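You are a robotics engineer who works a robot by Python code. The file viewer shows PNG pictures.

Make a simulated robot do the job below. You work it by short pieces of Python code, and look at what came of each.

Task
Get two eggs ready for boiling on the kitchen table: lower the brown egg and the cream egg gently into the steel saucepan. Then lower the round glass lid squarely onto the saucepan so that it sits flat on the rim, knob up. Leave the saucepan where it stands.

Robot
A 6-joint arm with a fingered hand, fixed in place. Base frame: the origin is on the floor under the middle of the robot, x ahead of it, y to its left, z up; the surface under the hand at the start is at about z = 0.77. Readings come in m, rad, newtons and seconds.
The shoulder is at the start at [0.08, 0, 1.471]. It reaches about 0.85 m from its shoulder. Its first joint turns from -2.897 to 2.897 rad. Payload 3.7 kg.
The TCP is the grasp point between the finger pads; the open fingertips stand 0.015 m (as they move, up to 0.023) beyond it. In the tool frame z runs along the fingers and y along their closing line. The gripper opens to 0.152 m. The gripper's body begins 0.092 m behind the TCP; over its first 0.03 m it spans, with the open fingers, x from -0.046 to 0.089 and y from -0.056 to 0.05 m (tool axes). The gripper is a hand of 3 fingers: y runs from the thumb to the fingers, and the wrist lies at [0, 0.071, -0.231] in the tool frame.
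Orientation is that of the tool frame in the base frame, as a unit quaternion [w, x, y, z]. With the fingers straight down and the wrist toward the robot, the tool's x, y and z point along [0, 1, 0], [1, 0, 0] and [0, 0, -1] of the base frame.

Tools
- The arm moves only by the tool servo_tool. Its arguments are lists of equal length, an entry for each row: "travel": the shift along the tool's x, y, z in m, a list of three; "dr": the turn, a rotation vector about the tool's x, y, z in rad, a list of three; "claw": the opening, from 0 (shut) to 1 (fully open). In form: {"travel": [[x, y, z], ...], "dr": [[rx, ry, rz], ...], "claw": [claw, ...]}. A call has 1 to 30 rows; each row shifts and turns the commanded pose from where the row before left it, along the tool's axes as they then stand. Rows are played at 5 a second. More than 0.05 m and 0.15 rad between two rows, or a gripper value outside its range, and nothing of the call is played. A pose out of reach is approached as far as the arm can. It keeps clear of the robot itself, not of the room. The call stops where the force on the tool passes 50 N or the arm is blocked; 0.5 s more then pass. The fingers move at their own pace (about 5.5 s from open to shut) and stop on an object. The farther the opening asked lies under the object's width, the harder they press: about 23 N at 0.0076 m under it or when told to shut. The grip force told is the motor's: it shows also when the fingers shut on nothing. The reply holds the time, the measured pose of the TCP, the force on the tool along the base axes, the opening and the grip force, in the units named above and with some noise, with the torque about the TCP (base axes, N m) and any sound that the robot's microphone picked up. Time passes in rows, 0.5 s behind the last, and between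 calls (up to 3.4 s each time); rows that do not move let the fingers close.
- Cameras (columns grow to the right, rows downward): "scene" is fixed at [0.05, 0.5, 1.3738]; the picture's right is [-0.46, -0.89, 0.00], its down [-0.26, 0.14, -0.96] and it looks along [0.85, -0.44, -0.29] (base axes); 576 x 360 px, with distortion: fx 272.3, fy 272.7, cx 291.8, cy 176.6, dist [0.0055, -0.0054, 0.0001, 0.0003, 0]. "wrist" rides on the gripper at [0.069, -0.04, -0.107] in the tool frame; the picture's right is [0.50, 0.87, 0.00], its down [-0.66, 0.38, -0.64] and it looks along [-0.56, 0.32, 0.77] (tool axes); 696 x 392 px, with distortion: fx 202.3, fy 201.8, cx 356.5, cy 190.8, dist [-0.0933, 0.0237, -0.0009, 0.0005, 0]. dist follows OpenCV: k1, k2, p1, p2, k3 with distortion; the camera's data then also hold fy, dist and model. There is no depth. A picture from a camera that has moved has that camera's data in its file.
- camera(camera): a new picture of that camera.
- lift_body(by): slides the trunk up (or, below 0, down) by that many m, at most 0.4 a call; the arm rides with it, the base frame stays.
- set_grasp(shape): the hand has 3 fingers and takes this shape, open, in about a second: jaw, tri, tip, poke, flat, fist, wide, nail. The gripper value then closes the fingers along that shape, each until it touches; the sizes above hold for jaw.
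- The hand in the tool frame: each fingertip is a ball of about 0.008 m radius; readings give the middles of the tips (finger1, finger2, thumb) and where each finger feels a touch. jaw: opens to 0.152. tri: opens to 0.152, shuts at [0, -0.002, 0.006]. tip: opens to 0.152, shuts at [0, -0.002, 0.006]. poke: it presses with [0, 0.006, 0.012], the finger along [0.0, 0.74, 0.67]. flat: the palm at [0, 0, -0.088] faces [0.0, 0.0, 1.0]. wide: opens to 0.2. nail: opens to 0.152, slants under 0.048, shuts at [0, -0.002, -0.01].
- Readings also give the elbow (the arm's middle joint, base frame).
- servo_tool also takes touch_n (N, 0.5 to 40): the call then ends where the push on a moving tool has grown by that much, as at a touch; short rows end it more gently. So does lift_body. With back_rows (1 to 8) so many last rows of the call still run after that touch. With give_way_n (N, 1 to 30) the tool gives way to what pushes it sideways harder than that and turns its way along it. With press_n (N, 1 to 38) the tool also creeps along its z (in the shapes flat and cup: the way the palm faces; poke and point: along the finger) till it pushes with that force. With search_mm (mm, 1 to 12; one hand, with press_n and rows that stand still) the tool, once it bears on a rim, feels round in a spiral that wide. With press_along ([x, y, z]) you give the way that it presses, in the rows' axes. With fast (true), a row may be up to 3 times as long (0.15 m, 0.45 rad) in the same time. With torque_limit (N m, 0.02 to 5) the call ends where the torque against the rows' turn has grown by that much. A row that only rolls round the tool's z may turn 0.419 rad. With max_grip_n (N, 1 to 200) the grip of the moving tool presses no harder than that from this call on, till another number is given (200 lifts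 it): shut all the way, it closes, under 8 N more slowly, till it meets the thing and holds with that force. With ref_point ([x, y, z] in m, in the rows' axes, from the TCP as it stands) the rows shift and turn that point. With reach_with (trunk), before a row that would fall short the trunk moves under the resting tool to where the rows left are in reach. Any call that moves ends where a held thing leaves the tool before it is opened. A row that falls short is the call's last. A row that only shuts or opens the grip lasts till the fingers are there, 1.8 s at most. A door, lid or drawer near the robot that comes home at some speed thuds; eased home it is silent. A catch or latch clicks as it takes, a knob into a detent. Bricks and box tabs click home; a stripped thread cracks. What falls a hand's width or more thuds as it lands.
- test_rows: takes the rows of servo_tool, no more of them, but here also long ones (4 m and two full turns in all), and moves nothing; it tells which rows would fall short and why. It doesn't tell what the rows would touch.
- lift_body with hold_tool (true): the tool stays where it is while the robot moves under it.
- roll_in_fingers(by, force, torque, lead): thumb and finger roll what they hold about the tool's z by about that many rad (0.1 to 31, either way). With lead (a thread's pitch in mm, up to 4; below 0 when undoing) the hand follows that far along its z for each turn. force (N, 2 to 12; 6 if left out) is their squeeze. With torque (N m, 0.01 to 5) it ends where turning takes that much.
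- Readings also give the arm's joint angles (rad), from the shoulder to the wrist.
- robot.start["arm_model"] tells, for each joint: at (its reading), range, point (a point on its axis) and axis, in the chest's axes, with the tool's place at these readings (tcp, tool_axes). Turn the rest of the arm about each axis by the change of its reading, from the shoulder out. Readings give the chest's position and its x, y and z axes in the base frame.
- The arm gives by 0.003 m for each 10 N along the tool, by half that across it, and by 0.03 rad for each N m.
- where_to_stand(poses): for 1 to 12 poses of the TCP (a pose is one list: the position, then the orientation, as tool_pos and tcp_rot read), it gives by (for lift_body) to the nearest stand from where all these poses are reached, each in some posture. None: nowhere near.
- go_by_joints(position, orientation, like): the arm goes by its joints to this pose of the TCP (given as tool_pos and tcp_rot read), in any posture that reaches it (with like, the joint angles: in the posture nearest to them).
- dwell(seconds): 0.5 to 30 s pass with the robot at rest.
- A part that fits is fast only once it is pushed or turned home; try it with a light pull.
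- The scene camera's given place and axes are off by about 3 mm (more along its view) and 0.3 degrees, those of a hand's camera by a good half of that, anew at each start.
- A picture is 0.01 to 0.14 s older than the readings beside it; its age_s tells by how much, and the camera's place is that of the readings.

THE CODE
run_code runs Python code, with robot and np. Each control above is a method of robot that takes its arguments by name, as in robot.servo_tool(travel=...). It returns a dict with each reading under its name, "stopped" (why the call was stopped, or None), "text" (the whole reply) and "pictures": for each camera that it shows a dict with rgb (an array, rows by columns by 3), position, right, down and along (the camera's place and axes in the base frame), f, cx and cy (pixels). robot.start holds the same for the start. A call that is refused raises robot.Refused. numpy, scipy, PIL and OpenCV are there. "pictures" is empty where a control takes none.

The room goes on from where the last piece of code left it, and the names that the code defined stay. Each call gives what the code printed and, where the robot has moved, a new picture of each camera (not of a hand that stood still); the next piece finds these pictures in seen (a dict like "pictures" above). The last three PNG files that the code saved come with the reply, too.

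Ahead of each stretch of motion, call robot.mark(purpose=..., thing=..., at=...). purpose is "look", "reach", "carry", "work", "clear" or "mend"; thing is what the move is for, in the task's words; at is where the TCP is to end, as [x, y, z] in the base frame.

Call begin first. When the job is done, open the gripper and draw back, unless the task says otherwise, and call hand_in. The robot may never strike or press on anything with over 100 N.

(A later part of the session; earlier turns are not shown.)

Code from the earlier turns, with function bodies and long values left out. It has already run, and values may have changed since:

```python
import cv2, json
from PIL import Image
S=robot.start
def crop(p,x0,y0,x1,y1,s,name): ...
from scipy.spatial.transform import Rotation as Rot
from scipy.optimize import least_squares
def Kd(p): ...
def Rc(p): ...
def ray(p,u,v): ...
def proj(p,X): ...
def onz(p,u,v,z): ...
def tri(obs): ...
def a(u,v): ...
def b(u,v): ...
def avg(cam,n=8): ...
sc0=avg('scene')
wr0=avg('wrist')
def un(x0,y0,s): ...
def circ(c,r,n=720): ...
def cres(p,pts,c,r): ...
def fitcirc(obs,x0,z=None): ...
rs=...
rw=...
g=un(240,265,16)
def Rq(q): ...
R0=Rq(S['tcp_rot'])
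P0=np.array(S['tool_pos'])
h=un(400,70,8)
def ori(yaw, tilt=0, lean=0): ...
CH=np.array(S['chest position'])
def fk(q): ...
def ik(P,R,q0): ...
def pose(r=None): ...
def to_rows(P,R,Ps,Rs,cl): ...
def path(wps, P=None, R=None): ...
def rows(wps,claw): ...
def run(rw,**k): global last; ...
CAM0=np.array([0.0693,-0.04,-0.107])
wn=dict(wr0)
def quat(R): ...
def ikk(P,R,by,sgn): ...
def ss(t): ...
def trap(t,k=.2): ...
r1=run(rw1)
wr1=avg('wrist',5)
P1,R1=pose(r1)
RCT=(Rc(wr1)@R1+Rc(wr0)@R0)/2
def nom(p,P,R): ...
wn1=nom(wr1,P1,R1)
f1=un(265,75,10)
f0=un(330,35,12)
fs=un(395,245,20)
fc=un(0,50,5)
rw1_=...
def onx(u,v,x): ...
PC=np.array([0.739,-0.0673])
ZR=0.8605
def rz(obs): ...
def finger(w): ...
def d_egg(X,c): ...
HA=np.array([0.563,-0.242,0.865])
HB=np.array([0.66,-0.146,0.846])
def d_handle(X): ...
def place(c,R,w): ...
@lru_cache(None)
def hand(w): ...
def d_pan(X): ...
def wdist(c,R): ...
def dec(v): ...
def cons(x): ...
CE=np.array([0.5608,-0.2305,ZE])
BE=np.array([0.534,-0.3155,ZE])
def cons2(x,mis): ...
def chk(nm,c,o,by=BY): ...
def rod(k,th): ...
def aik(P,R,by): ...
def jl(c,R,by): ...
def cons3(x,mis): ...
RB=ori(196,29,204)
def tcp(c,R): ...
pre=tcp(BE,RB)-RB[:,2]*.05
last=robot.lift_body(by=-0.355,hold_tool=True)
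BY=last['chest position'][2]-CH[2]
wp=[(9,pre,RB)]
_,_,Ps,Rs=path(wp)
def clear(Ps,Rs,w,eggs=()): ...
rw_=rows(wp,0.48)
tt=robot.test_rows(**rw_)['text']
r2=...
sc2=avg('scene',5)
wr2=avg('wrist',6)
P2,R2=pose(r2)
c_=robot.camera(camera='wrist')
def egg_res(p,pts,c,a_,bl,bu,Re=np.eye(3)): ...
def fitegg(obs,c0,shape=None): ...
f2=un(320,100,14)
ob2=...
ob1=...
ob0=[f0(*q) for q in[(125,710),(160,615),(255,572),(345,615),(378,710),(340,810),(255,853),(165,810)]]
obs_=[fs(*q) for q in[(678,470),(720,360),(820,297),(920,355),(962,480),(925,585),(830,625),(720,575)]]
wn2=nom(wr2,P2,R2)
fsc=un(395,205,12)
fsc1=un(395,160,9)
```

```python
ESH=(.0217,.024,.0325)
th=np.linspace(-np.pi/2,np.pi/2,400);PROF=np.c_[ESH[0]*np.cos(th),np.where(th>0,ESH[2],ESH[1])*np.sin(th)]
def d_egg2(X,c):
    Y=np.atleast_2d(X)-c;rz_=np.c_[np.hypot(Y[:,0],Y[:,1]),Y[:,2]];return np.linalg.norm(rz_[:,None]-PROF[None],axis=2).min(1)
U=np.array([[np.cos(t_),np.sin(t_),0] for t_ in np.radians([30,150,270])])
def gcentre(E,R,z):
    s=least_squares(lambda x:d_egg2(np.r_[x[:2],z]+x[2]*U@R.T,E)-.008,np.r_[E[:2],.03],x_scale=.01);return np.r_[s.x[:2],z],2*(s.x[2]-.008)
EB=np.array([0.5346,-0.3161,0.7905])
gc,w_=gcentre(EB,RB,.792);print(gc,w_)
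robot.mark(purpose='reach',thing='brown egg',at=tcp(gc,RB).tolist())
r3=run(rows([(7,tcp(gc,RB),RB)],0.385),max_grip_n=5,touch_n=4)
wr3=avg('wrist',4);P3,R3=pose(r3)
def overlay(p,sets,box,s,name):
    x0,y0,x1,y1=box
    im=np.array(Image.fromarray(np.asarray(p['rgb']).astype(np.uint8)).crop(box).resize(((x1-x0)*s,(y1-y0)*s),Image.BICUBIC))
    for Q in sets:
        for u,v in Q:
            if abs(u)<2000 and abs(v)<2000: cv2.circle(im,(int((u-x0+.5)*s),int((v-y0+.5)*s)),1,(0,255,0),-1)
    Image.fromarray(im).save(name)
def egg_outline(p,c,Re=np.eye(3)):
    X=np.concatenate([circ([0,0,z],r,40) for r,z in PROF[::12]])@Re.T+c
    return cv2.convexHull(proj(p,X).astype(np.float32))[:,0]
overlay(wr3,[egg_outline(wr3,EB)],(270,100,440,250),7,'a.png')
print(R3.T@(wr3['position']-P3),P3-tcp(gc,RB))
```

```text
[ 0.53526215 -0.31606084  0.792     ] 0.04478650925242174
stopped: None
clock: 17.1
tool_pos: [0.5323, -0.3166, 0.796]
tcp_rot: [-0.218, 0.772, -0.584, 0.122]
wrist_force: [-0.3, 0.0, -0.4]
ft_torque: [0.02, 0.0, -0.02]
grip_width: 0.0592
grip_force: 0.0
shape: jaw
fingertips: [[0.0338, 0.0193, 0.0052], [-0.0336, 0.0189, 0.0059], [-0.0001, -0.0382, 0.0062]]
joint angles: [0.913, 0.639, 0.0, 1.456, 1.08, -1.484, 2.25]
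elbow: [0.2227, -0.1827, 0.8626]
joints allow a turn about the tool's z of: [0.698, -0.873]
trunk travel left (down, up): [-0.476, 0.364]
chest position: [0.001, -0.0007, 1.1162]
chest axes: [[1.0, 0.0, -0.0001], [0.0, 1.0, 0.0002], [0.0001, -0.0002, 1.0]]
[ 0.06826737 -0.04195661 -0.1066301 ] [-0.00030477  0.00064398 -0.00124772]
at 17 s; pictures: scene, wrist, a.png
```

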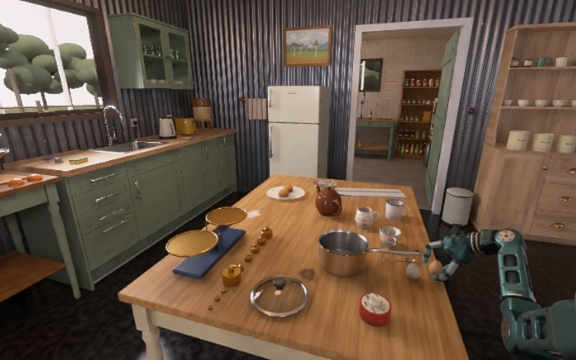

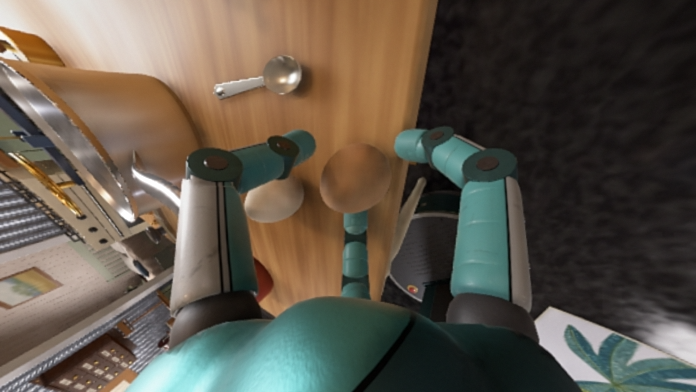

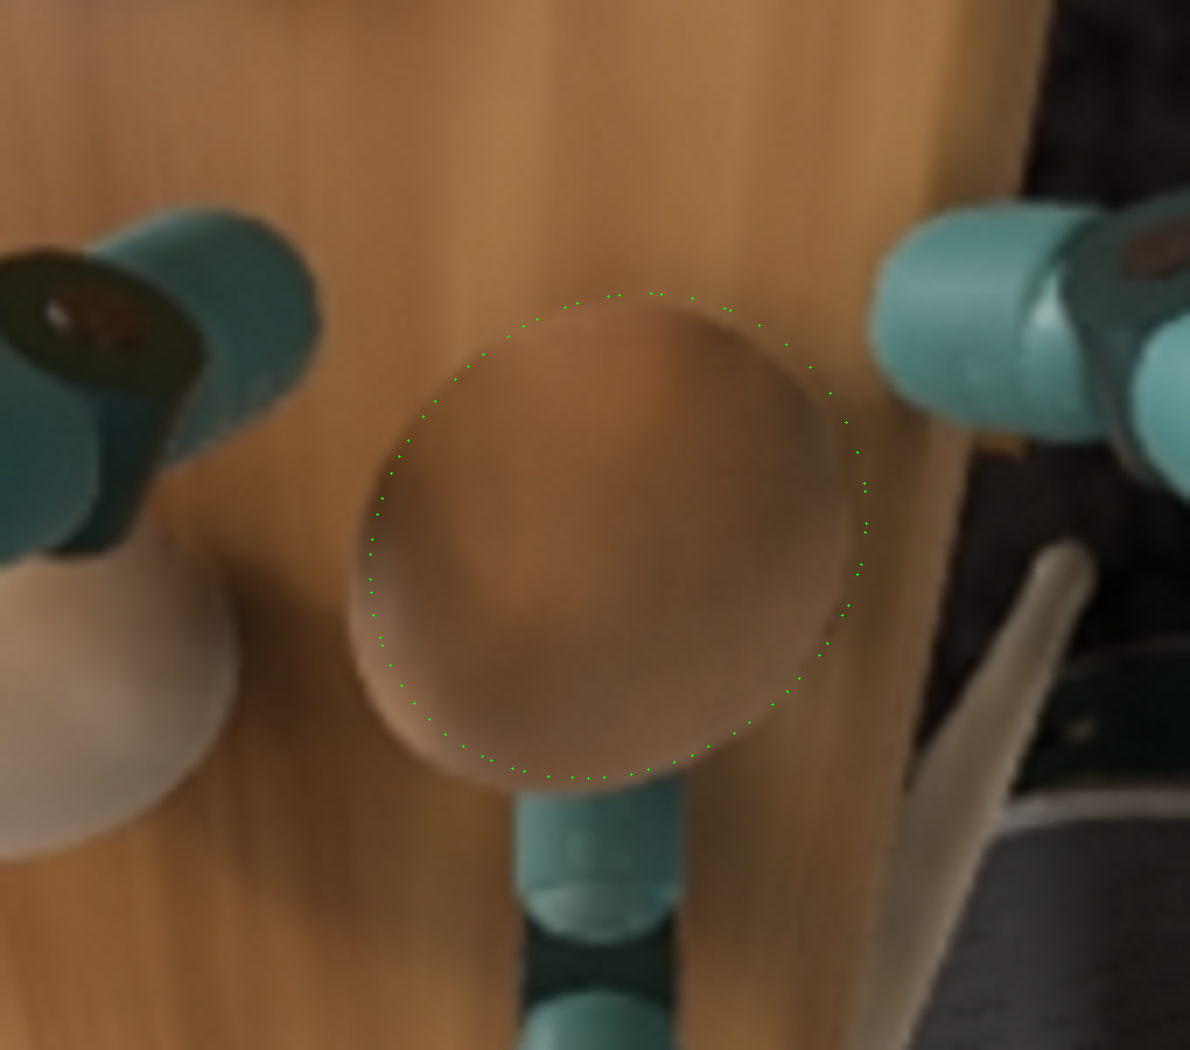

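```python
def still(n,claw): return dict(travel=[[0,0,0]]*n,dr=[[0,0,0]]*n,claw=[claw]*n)
r4=run(still(2,0.2),max_grip_n=5)
wr4=avg('wrist',4);P4,R4=pose(r4)
overlay(wr4,[egg_outline(nom(wr4,P4,R4),EB)],(170,100,540,300),4,'a.png')
crop(wr3,230,160,320,240,12,'b.png')
```

```text
stopped: None
clock: 18.1
tool_pos: [0.5323, -0.3166, 0.796]
tcp_rot: [-0.218, 0.772, -0.584, 0.122]
wrist_force: [0.1, -0.1, 0.6]
mean force: [-0.05, 0.05, 0.25]
ft_torque: [0.0, 0.03, 0.01]
grip_width: 0.0388
grip_force: 4.9
shape: jaw
fingertips: [[0.0244, 0.0139, 0.006], [-0.0244, 0.0147, 0.006], [0.0005, -0.0257, 0.0056]]
touch: [[0.0189, 0.0108, 0.0055], [-0.0184, 0.0115, 0.005], [-0.0014, -0.0195, 0.004]]
joint angles: [0.915, 0.639, 0.0, 1.456, 1.08, -1.482, 2.25]
elbow: [0.2227, -0.1827, 0.8626]
joints allow a turn about the tool's z of: [0.698, -0.873]
trunk travel left (down, up): [-0.476, 0.364]
chest position: [0.001, -0.0007, 1.1162]
chest axes: [[1.0, 0.0, -0.0001], [0.0, 1.0, 0.0002], [0.0001, -0.0002, 1.0]]
at 18 s; pictures: scene, wrist, a.png, b.png
```

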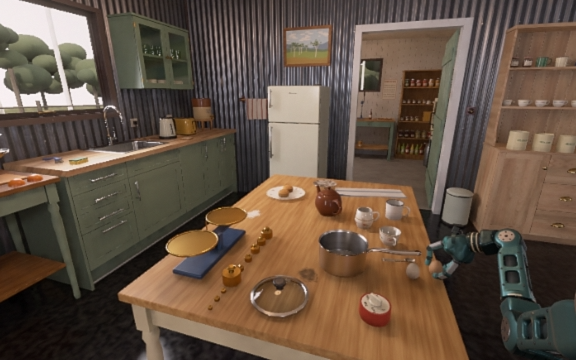

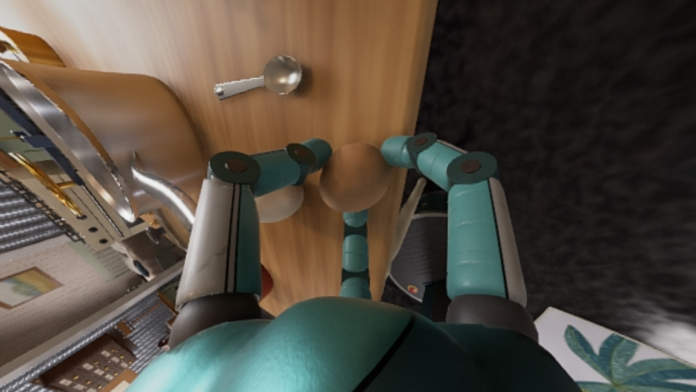

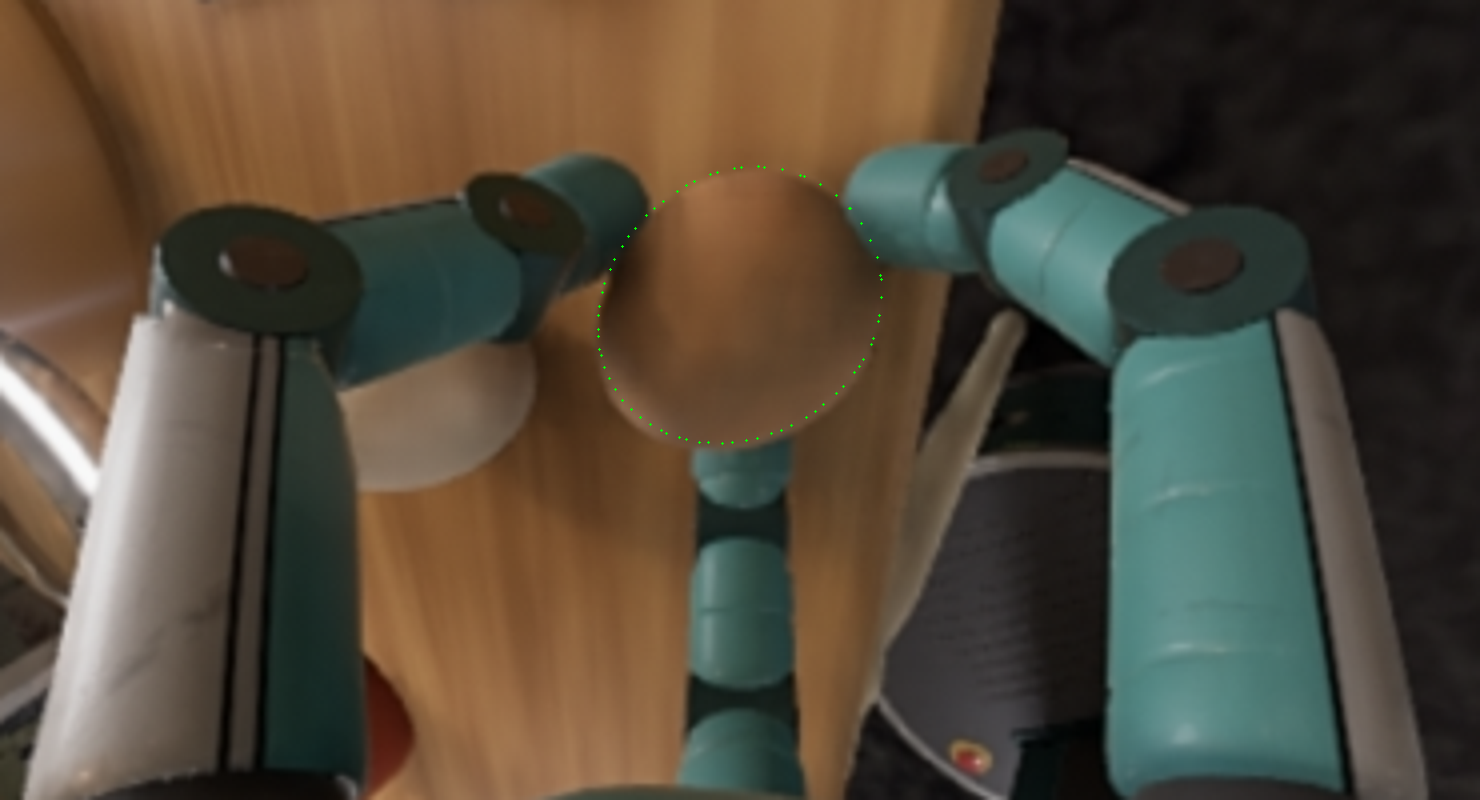

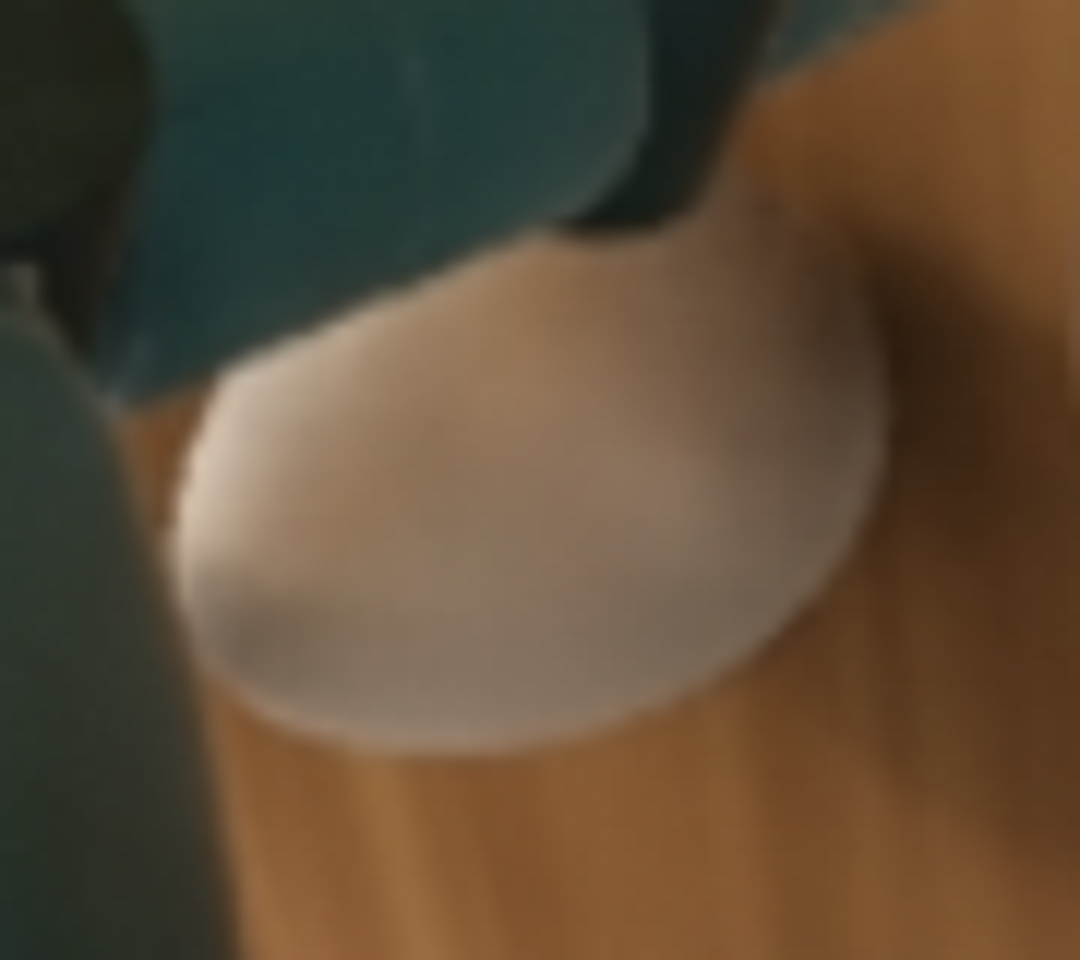

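```python
f4=un(170,100,4)
print('knuckle',onx(*f4(264,261),.0105),'distal',onx(*f4(527,209),.0105),finger(2*(.0257-.008)))
print('knuckle .06',onx(216,163,.0105),finger(.0604))
f3=un(230,160,12);fb=un(230,115,12)
oc3=[f3(*q) for q in[(215,390),(175,530),(200,655),(300,735),(460,757),(640,725),(790,620),(870,500),(888,380),(850,260)]]
oc2=[fb(*q) for q in[(515,750),(610,805),(730,822),(870,790),(975,695),(1022,560),(1000,450),(940,380)]]
oc1=[f1(*q) for q in[(350,460),(440,485),(505,555),(527,640),(500,735),(445,800),(380,823)]]
oc0=[f0(*q) for q in[(600,445),(545,390),(532,310),(570,205),(670,143),(770,180),(818,290)]]
ocs=[fs(*q) for q in[(220,525),(255,420),(350,358),(450,410),(492,530),(460,645),(375,690),(265,640)]]
wn3=nom(wr3,P3,R3)
print(fitegg([(wr3,oc3),(wr2,oc2),(wr1,oc1),(wr0,oc0),(sc0,ocs)],CE),fitegg([(wn3,oc3),(wn2,oc2),(wn1,oc1),(wn,oc0),(sc0,ocs)],CE))
RBP=Rot.from_euler('z',24,degrees=True).as_matrix()@R4
cB=np.r_[PC+[.020,.026],.7945]
wp=[(5,P4+[0.004,0,.085],R4),(7,np.array([0.62,-0.235,.94]),Rot.from_euler('z',10,degrees=True).as_matrix()@R4),(11,tcp(cB,RBP)+[0,0,.105],RBP)]
_,_,Ps,Rs=path(wp);clear(Ps,Rs,.04,[CE])
clear([tcp(cB,RBP)+[0,0,z] for z in(.08,.06,.04,.02,0)],[RBP]*5,.052)
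rw_=rows(wp,0.2);print(robot.test_rows(**rw_)['text'])
```

```text
knuckle [ 0.0105     -0.06000923 -0.04286248] distal [ 0.0105     -0.03912177 -0.01462298] (array([ 0.04 , -0.096]), array([ 0.05915515, -0.04337795]), array([ 0.03909174, -0.01518896]), array([0.0287, 0.006 ]))
knuckle .06 [ 0.0105     -0.06586486 -0.04599652] (array([ 0.04 , -0.096]), array([ 0.06601569, -0.04640984]), array([ 0.04904353, -0.01625846]), array([0.0412, 0.006 ]))
(array([ 0.5625, -0.2323,  0.7924,  0.0224,  0.0233,  0.0341]), np.float64(0.78)) (array([ 0.5617, -0.2328,  0.791 ,  0.0225,  0.0218,  0.0348]), np.float64(0.95))
[ 0.532 -0.317  0.803] handle 0.045 pan 0.199 floor 0.779 eggs [0.046] [ 1.47  1.08 -1.5   2.27] 0.498
[ 0.533 -0.317  0.82 ] handle 0.045 pan 0.200 floor 0.796 eggs [0.046] [ 1.49  1.08 -1.52  2.31] 0.493
[ 0.534 -0.317  0.843] handle 0.043 pan 0.198 floor 0.818 eggs [0.051] [ 1.52  1.07 -1.55  2.37] 0.488
[ 0.535 -0.317  0.865] handle 0.043 pan 0.198 floor 0.840 eggs [0.06] [ 1.54  1.07 -1.57  2.42] 0.485
[ 0.536 -0.317  0.881] handle 0.044 pan 0.199 floor 0.857 eggs [0.07] [ 1.55  1.07 -1.59  2.45] 0.483
[ 0.54  -0.314  0.893] handle 0.042 pan 0.196 floor 0.868 eggs [0.075] [ 1.55  1.07 -1.6   2.48] 0.483
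[ 0.549 -0.306  0.904] handle 0.036 pan 0.188 floor 0.880 eggs [0.077] [ 1.54  1.07 -1.61  2.5 ] 0.484
[ 0.562 -0.295  0.915] handle 0.032 pan 0.175 floor 0.891 eggs [0.08] [ 1.53  1.06 -1.61  2.51] 0.487
[ 0.576 -0.281  0.925] handle 0.033 pan 0.161 floor 0.901 eggs [0.083] [ 1.5   1.06 -1.61  2.52] 0.491
[ 0.592 -0.265  0.933] handle 0.041 pan 0.146 floor 0.909 eggs [0.088] [ 1.47  1.05 -1.6   2.52] 0.496
[ 0.607 -0.25   0.938] handle 0.049 pan 0.131 floor 0.914 eggs [0.095] [ 1.44  1.05 -1.6   2.51] 0.502
[ 0.62  -0.235  0.94 ] handle 0.054 pan 0.117 floor 0.916 eggs [0.101] [ 1.41  1.04 -1.58  2.5 ] 0.507
[ 0.633 -0.219  0.939] handle 0.055 pan 0.103 floor 0.915 eggs [0.107] [ 1.38  1.03 -1.57  2.49] 0.512
[ 0.648 -0.2    0.937] handle 0.056 pan 0.087 floor 0.912 eggs [0.116] [ 1.35  1.02 -1.54  2.48] 0.517
[ 0.664 -0.178  0.934] handle 0.057 pan 0.067 floor 0.909 eggs [0.128] [ 1.31  1.01 -1.52  2.46] 0.523
[ 0.681 -0.155  0.929] handle 0.056 pan 0.051 floor 0.905 eggs [0.143] [ 1.26  1.   -1.48  2.44] 0.53
[ 0.697 -0.132  0.925] handle 0.056 pan 0.041 floor 0.900 eggs [0.16] [ 1.2   0.99 -1.45  2.41] 0.539
[ 0.713 -0.109  0.92 ] handle 0.055 pan 0.037 floor 0.896 eggs [0.174] [ 1.14  0.98 -1.41  2.38] 0.548
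[ 0.727 -0.088  0.915] handle 0.053 pan 0.045 floor 0.891 eggs [0.188] [ 1.06  0.98 -1.37  2.35] 0.557
[ 0.739 -0.07   0.911] handle 0.050 pan 0.054 floor 0.887 eggs [0.202] [ 0.99  0.98 -1.33  2.31] 0.565
[ 0.749 -0.056  0.908] handle 0.048 pan 0.055 floor 0.883 eggs [0.212] [ 0.92  0.98 -1.3   2.28] 0.572
[ 0.755 -0.047  0.906] handle 0.047 pan 0.049 floor 0.881 eggs [0.218] [ 0.87  0.99 -1.28  2.26] 0.577
[ 0.757 -0.043  0.905] handle 0.047 pan 0.047 floor 0.880 eggs [0.221] [ 0.85  0.99 -1.27  2.25] 0.579
[ 0.757 -0.043  0.88 ] handle 0.023 pan 0.028 floor 0.854 eggs [] [ 0.83  1.01 -1.24  2.19] 0.581
[ 0.757 -0.043  0.86 ] handle 0.007 pan 0.013 floor 0.834 eggs [] [ 0.79  1.02 -1.21  2.15] 0.584
[ 0.757 -0.043  0.84 ] handle 0.002 pan 0.007 floor 0.814 eggs [] [ 0.75  1.04 -1.18  2.09] 0.587
[ 0.757 -0.043  0.82 ] handle -0.005 pan 0.007 floor 0.794 eggs [] [ 0.7   1.07 -1.15  2.03] 0.591
[ 0.757 -0.043  0.8  ] handle -0.016 pan 0.007 floor 0.774 eggs [] [ 0.62  1.1  -1.11  1.96] 0.596
every row is in reach
fingertips at the last pose, as now bent (base frame): [[0.765, -0.068, 0.89], [0.734, -0.031, 0.893], [0.777, -0.027, 0.911]]
at 18 s; pictures: scene, wrist
```

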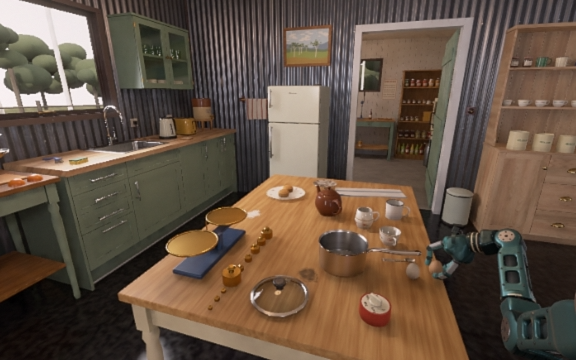

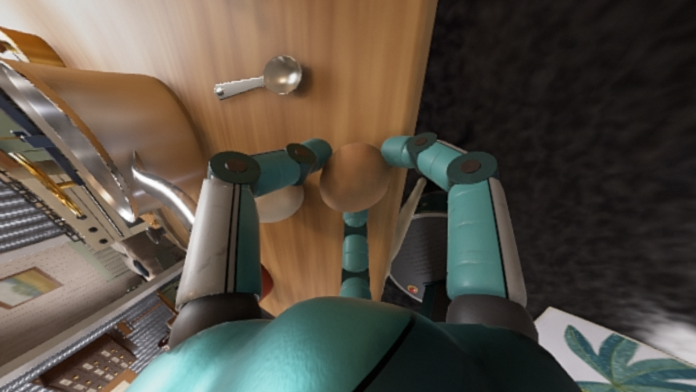

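```python
def d_handle(X):
    L=np.linalg.norm(HB-HA);e=(HB-HA)/L;l=np.cross([0,0,1],e);l/=np.linalg.norm(l);n_=np.cross(e,l);Y=X-HA;s=Y@e
    return np.hypot(np.maximum(np.hypot(s-np.clip(s,0,L+.012),Y@l)-.007,0),Y@n_)-.006
robot.mark(purpose='carry',thing='brown egg',at=tcp(cB,RBP).tolist())
r5=run(rw_)
wr5=avg('wrist',4);sc5=avg('scene',4);P5,R5=pose(r5);wn5=nom(wr5,P5,R5)
print(R5.T@(wr5['position']-P5))
Eh=R4.T@(EB-P4)
overlay(wn5,[egg_outline(wn5,P5+R5@Eh,R5@R4.T),proj(wn5,circ([*PC,ZR],.0905,120)),proj(wn5,circ([*PC,.771],.082,120)),proj(wn5,[*PC,.771])],(170,20,540,320),4,'a.png')
crop(sc5,300,160,440,290,9,'b.png')
```

```text
stopped: None
clock: 23.1
tool_pos: [0.757, -0.0436, 0.904]
tcp_rot: [-0.236, 0.876, -0.413, 0.073]
wrist_force: [-0.2, 0.3, -0.4]
ft_torque: [-0.01, -0.01, -0.01]
grip_width: 0.0385
grip_force: 4.8
shape: jaw
fingertips: [[0.0244, 0.0139, 0.006], [-0.0244, 0.0147, 0.006], [0.0005, -0.0257, 0.0056]]
touch: [[0.0192, 0.0104, 0.0058], [-0.0181, 0.0117, 0.0052], [-0.0009, -0.0205, 0.0053]]
joint angles: [0.288, 1.126, 0.0, 0.852, 0.983, -1.265, 2.25]
elbow: [0.39, -0.0913, 1.0039]
joints allow a turn about the tool's z of: [0.524, -0.349]
trunk travel left (down, up): [-0.476, 0.364]
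chest position: [0.0011, -0.0006, 1.1162]
chest axes: [[1.0, 0.0, -0.0002], [0.0, 1.0, 0.0001], [0.0002, -0.0001, 1.0]]
[ 0.07076513 -0.04207204 -0.10696443]
at 23 s; pictures: scene, wrist, a.png, b.png
```

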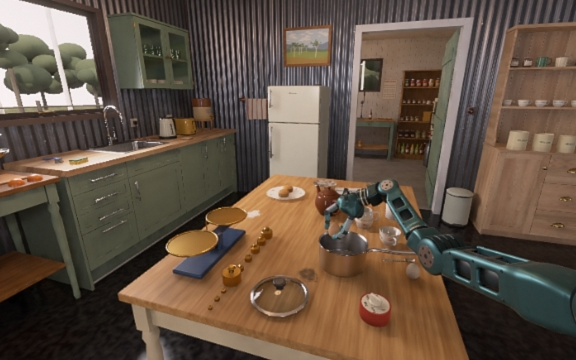

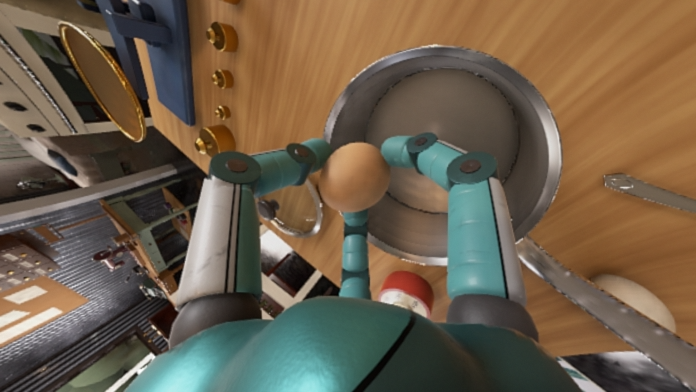

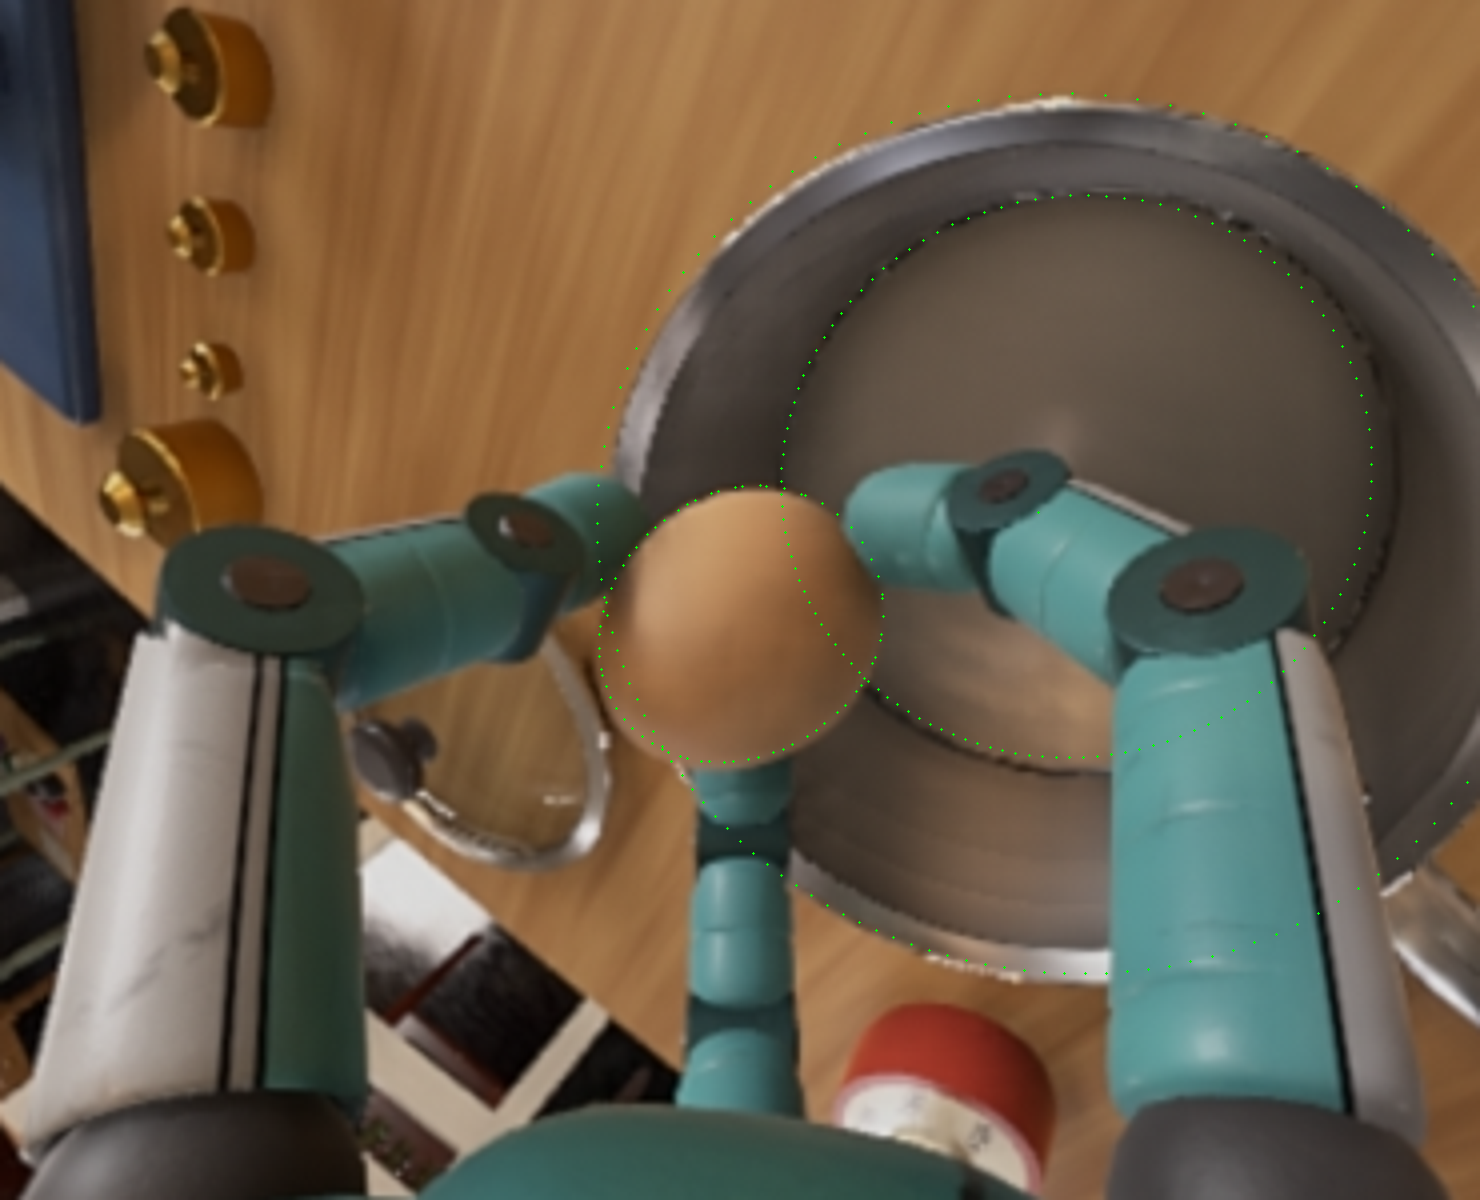

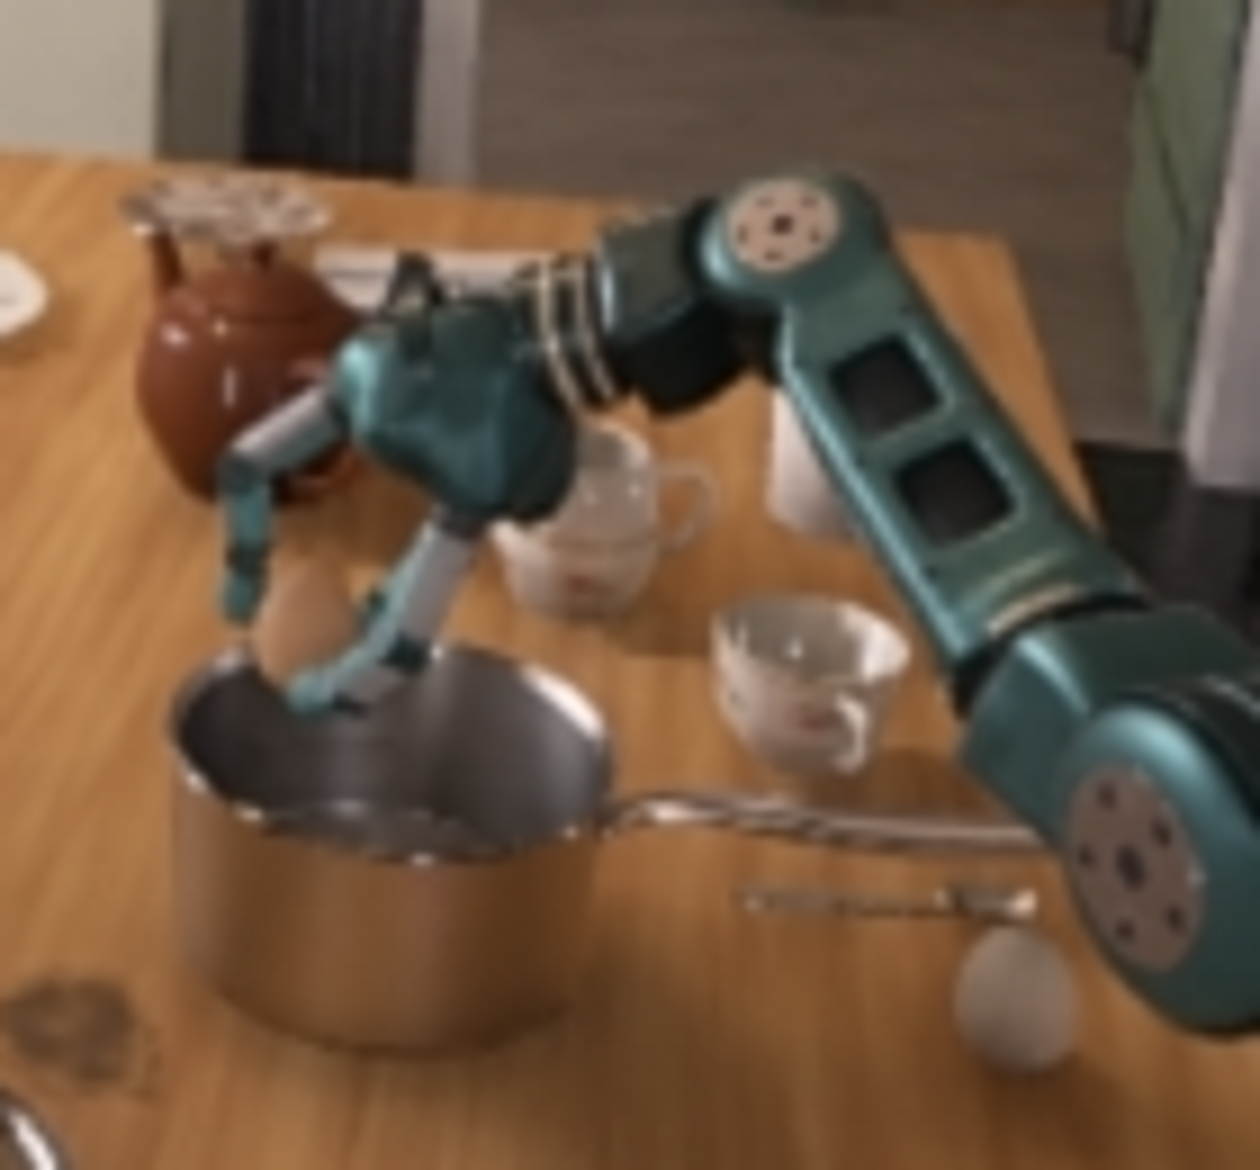

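```python
crop(wr5,315,35,575,275,5,'a.png')
crop(wr5,496,190,696,380,6,'b.png')
crop(wr5,250,170,335,245,14,'c.png')
```

```text
at 23 s; pictures: a.png, b.png, c.png
```

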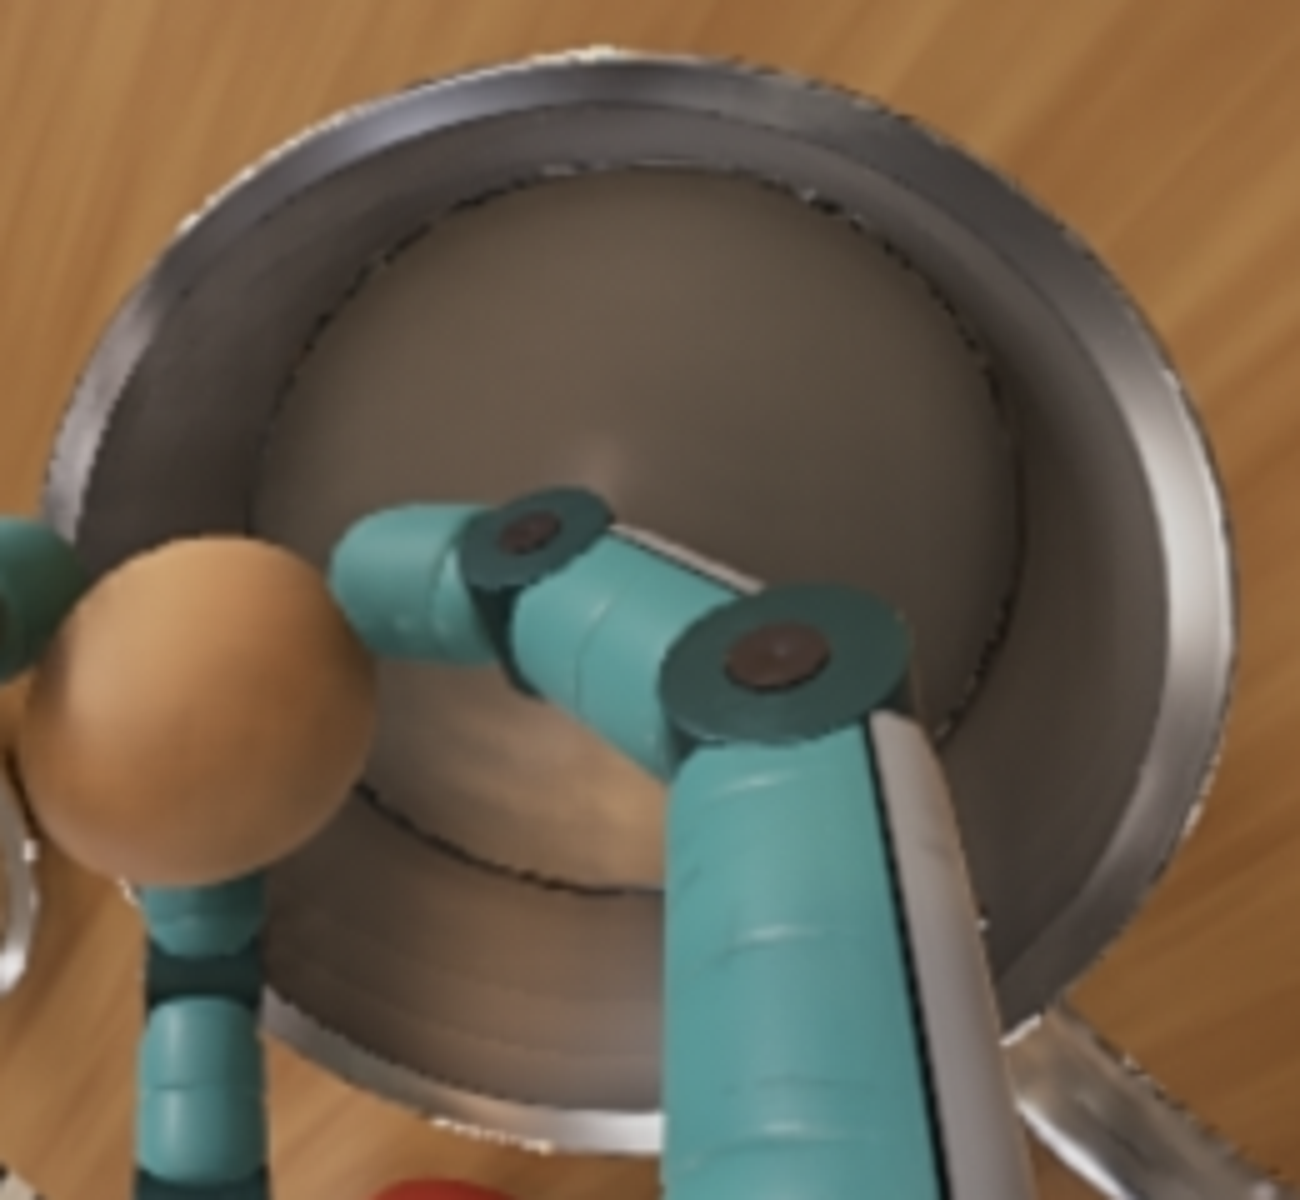

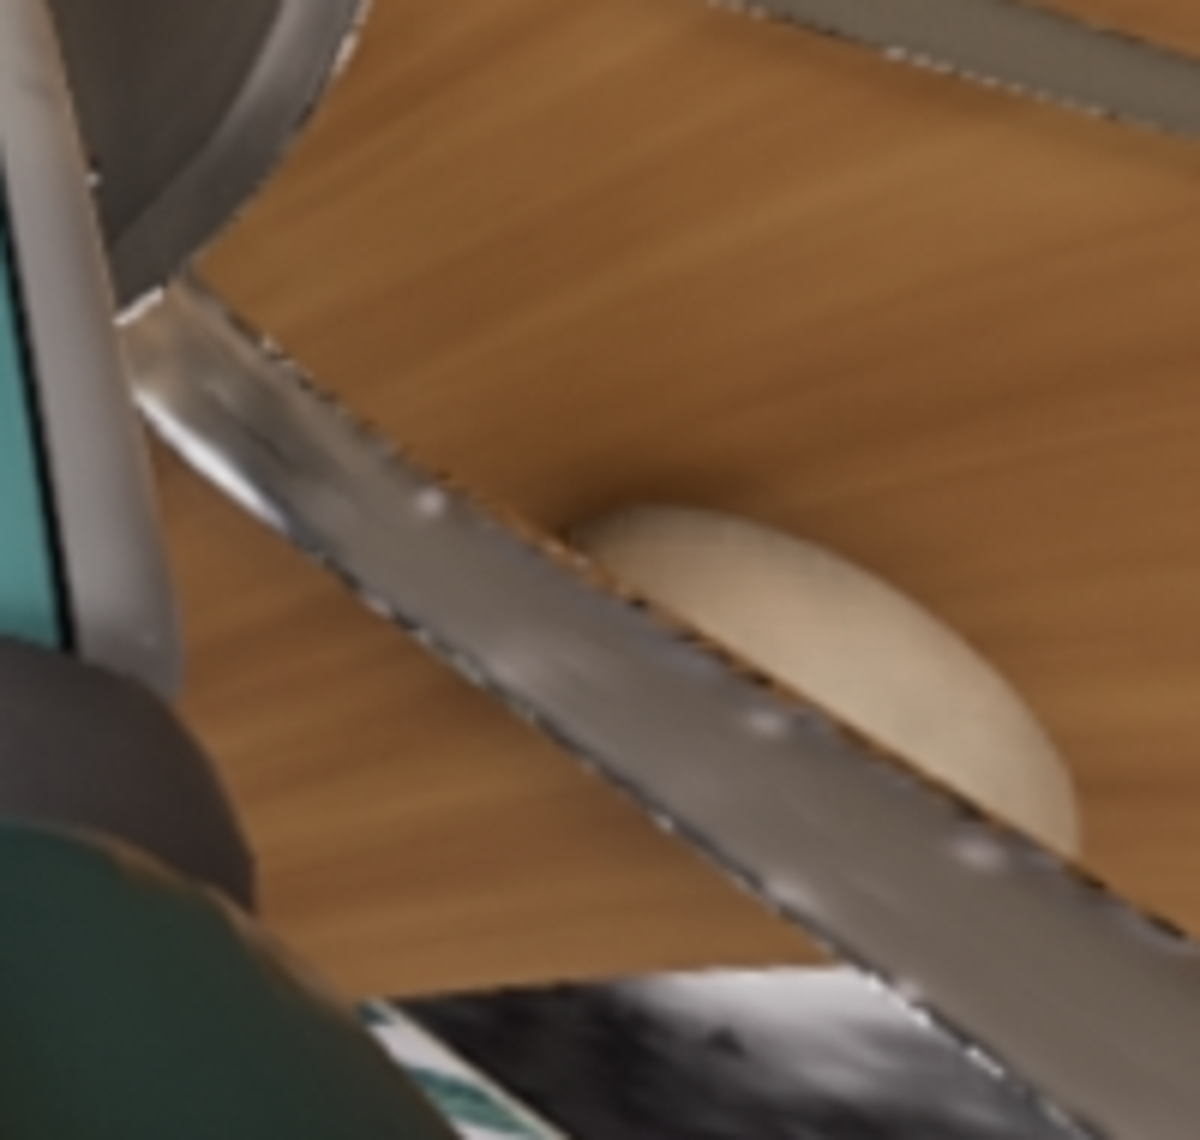

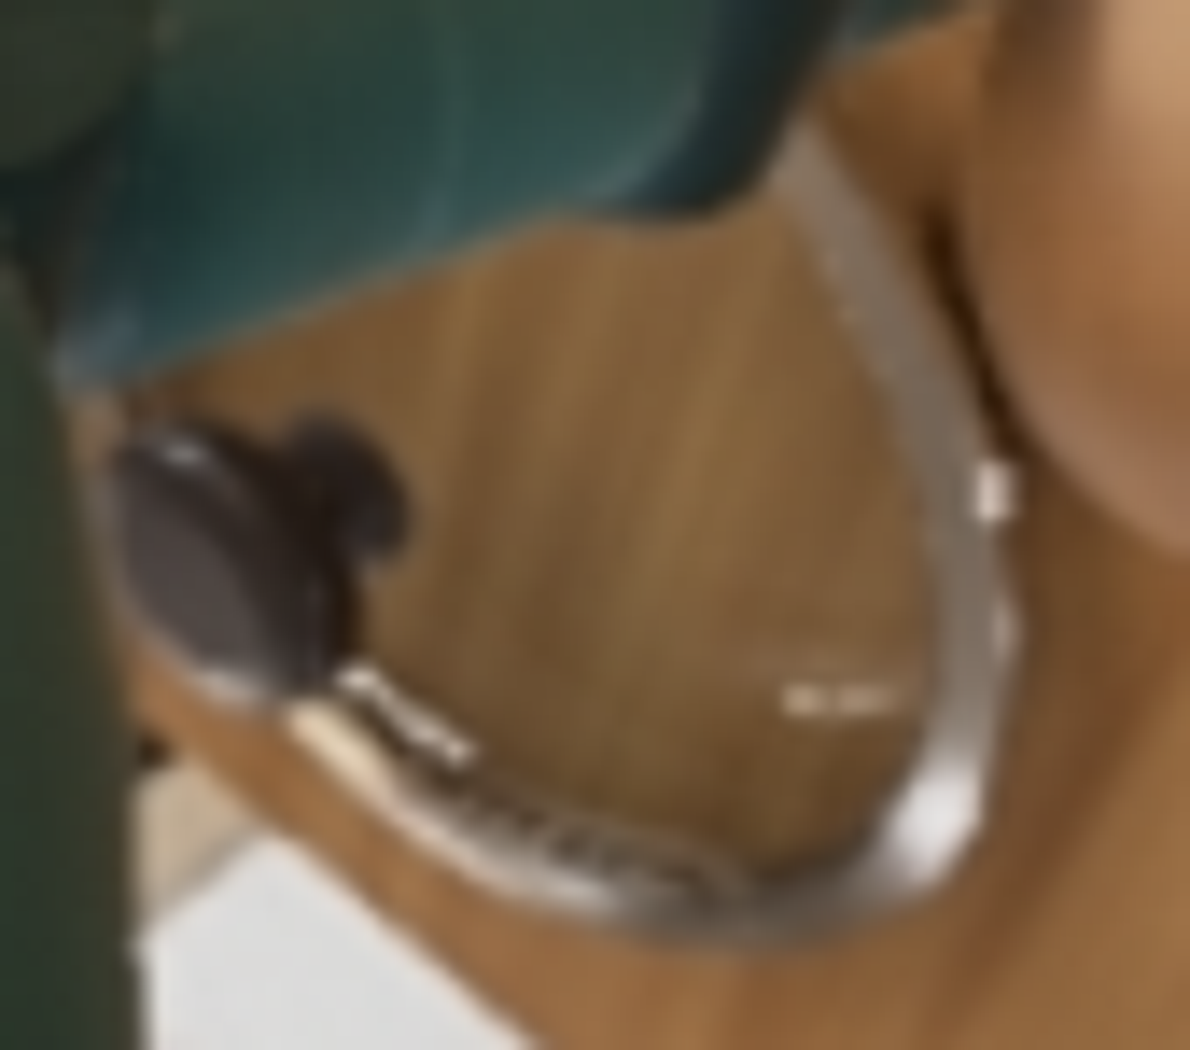

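```python
f5=un(315,35,5)
rw5=[f5(*q) for q in[(42,500),(85,375),(175,228),(300,132),(450,70),(600,48),(760,65),(920,125),(1070,235),(1175,375),(1232,540),(1235,690),(1195,830),(1120,950),(1020,1040),(650,1157),(540,1150),(420,1118),(275,1045)]]
li5=[f5(*q) for q in[(80,540),(125,385),(250,230),(420,137),(600,102),(800,135),(990,270),(1110,425),(1170,620),(1130,790),(1020,965),(650,1115),(480,1095),(280,995)]]
fl5=[f5(*q) for q in[(250,520),(300,360),(400,250),(550,172),(700,165),(830,205),(950,340),(1022,490),(995,650),(640,892),(500,872),(370,800)]]
f3a=un(270,100,7);ob3=[f3a(*q) for q in[(349,600),(380,470),(470,365),(630,298),(740,330),(830,425),(850,530),(810,655),(700,760),(560,793),(450,772),(375,700)]]
def cres2(p,pts,c,r):
    out=[]
    for u,v in pts:
        X=onz(p,u,v,c[2]);d=X[:2]-c[:2];d/=np.linalg.norm(d);Y=np.array([[c[0]+r*d[0],c[1]+r*d[1],c[2]]]);Q=proj(p,np.r_[Y,Y+[[-d[1]*1e-4,d[0]*1e-4,0]]])
        t_=Q[1]-Q[0];t_/=np.linalg.norm(t_);e=np.array([u,v])-Q[0];out.append(t_[0]*e[1]-t_[1]*e[0])
    return np.array(out)
def mk(p,pos,Rm,fs_=0):
    return dict(p,position=pos,right=Rm[0],down=Rm[1],along=Rm[2],f=p['f']*(1+fs_),fy=p['fy']*(1+fs_))
def wcam(p,P,R,m,e=np.zeros(6)):
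    R=Rot.from_rotvec(e[3:]).as_matrix()@R
    return mk(p,P+e[:3]+R@(CAM0+m[:3]),Rot.from_rotvec(m[3:6]).as_matrix()@RCT@R.T,m[6])
VW=[(wr0,P0,R0),(wr1,P1,R1),(wr2,P2,R2),(wr3,P3,R3),(wr5,P5,R5)]
tipsc=[(0,S['fingertips'],[h(145,918),h(393,868),h(603,990)]),(1,r1['fingertips'],[fsc1(*q) for q in[(528,670),(433,745),(287,628)]]),(2,r2['fingertips'],[fsc(*q) for q in[(715,665),(622,775),(470,522)]])]
def unpack(x):
    m=x[:7];s=x[7:14];e=x[14:44].reshape(5,6)
    W=[wcam(*VW[i],m,e[i]) for i in range(5)];Sc=mk(sc0,sc0['position']+s[:3],Rot.from_rotvec(s[3:6]).as_matrix()@Rc(sc0),s[6]);return m,s,e,W,Sc
def fba(x):
    m,s,e,W,Sc=unpack(x);pc=x[44:47];pr=x[47];eb=x[48:54];ec=x[54:60]
    o=[m/np.r_[[.0015]*3,[.003]*3,.004],s/np.r_[[.003]*3,[.005]*3,.004],(e/np.r_[[.0007]*3,[.003]*3]).ravel()]
    o+=[cres2(p,q,pc,pr)/.7 for p,q in[(W[0],rw),(W[1],rw1_),(W[4],rw5),(Sc,rs)]]
    o+=[egg_res(p,q,eb[:3],*eb[3:])/.6 for p,q in[(W[0],ob0),(W[1],ob1),(W[2],ob2),(W[3],ob3),(Sc,obs_)]]
    o+=[egg_res(p,q,ec[:3],*ec[3:])/.6 for p,q in[(W[0],oc0),(W[1],oc1),(W[2],oc2),(W[3],oc3),(Sc,ocs)]]
    o+=[cres2(W[4],li5,np.r_[pc[:2],x[60]],x[61])/.7,cres2(W[4],fl5,np.r_[pc[:2],x[62]],x[63])/1.,(proj(W[0],np.r_[pc[:2],x[62]])[0]-un(470,0,8)(368,248))/.5]
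    for i,T,Q in tipsc:
        T=np.array(T);T[:,:2]*=1+.002/np.linalg.norm(T[:,:2],axis=1)[:,None];o.append((proj(Sc,VW[i][1]+e[i,:3]+T@VW[i][2].T)-Q).ravel()/.6)
    return np.concatenate(o)
x0=np.r_[np.zeros(44),PC,ZR,.0905,EB,ESH,.562,-.2325,.792,ESH,.856,.082,.771,.082]
sol=least_squares(fba,x0,x_scale=.001,max_nfev=12);xb=sol.x;m,s_,e_,W,SC=unpack(xb)
print('rms',np.std(sol.fun),'mount',m.round(4),'scene',s_.round(4));print(e_.round(4));print('pan',xb[44:48].round(4),xb[60:].round(4),'\nbrown',xb[48:54].round(4),'\ncream',xb[54:60].round(4))
MNT=m.copy()
print('hole',tri([(SC,*fs(455,135)),(W[0],*f0(712,470)),(W[1],*f1(240,882))]))
f5c=un(250,170,14);print('knob top',tri([(SC,*g(632,255)),(W[1],*fc(695,1013)),(W[4],*f5c(195,585))]),'base',tri([(SC,*g(635,372)),(W[1],*fc(732,975)),(W[4],*f5c(345,490))]))
```

```text
rms 0.7168061822690432 mount [-0.0006  0.0022  0.0006  0.0014 -0.0013  0.0013  0.0061] scene [-0.0019 -0.0009 -0.0001 -0.0012 -0.0041 -0.0027 -0.0008]
[[ 0.0003  0.      0.0003 -0.0007  0.0007  0.0018]
 [-0.0003  0.0003  0.0005  0.      0.0008 -0.0012]
 [-0.0005 -0.0002 -0.0006 -0.0004  0.001  -0.0004]
 [ 0.0007  0.0001 -0.     -0.0011  0.0009  0.001 ]
 [-0.0001 -0.0002 -0.0001  0.002  -0.0013  0.    ]]
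pan [ 0.7351 -0.0705  0.8611  0.0899] [0.8549 0.0843 0.7728 0.0832] 
brown [ 0.532  -0.3172  0.7914  0.0213  0.0232  0.0333] 
cream [ 0.5589 -0.2338  0.7923  0.0217  0.0243  0.0328]
hole (array([ 0.56055468, -0.24455676,  0.86637902]), [array([-0.3 ,  0.05]), array([-0.63,  0.48]), array([-0.16,  0.54])])
knob top (array([0.68809172, 0.20596943, 0.82426792]), [array([0.24, 0.72]), array([-1.99,  1.23]), array([ 0.95, -0.51])]) base (array([0.68725683, 0.20699804, 0.80083473]), [array([-0.02,  0.11]), array([-0.33, -0.14]), array([0.04, 0.29])])
at 23 s; pictures: none, as the robot has not moved
```

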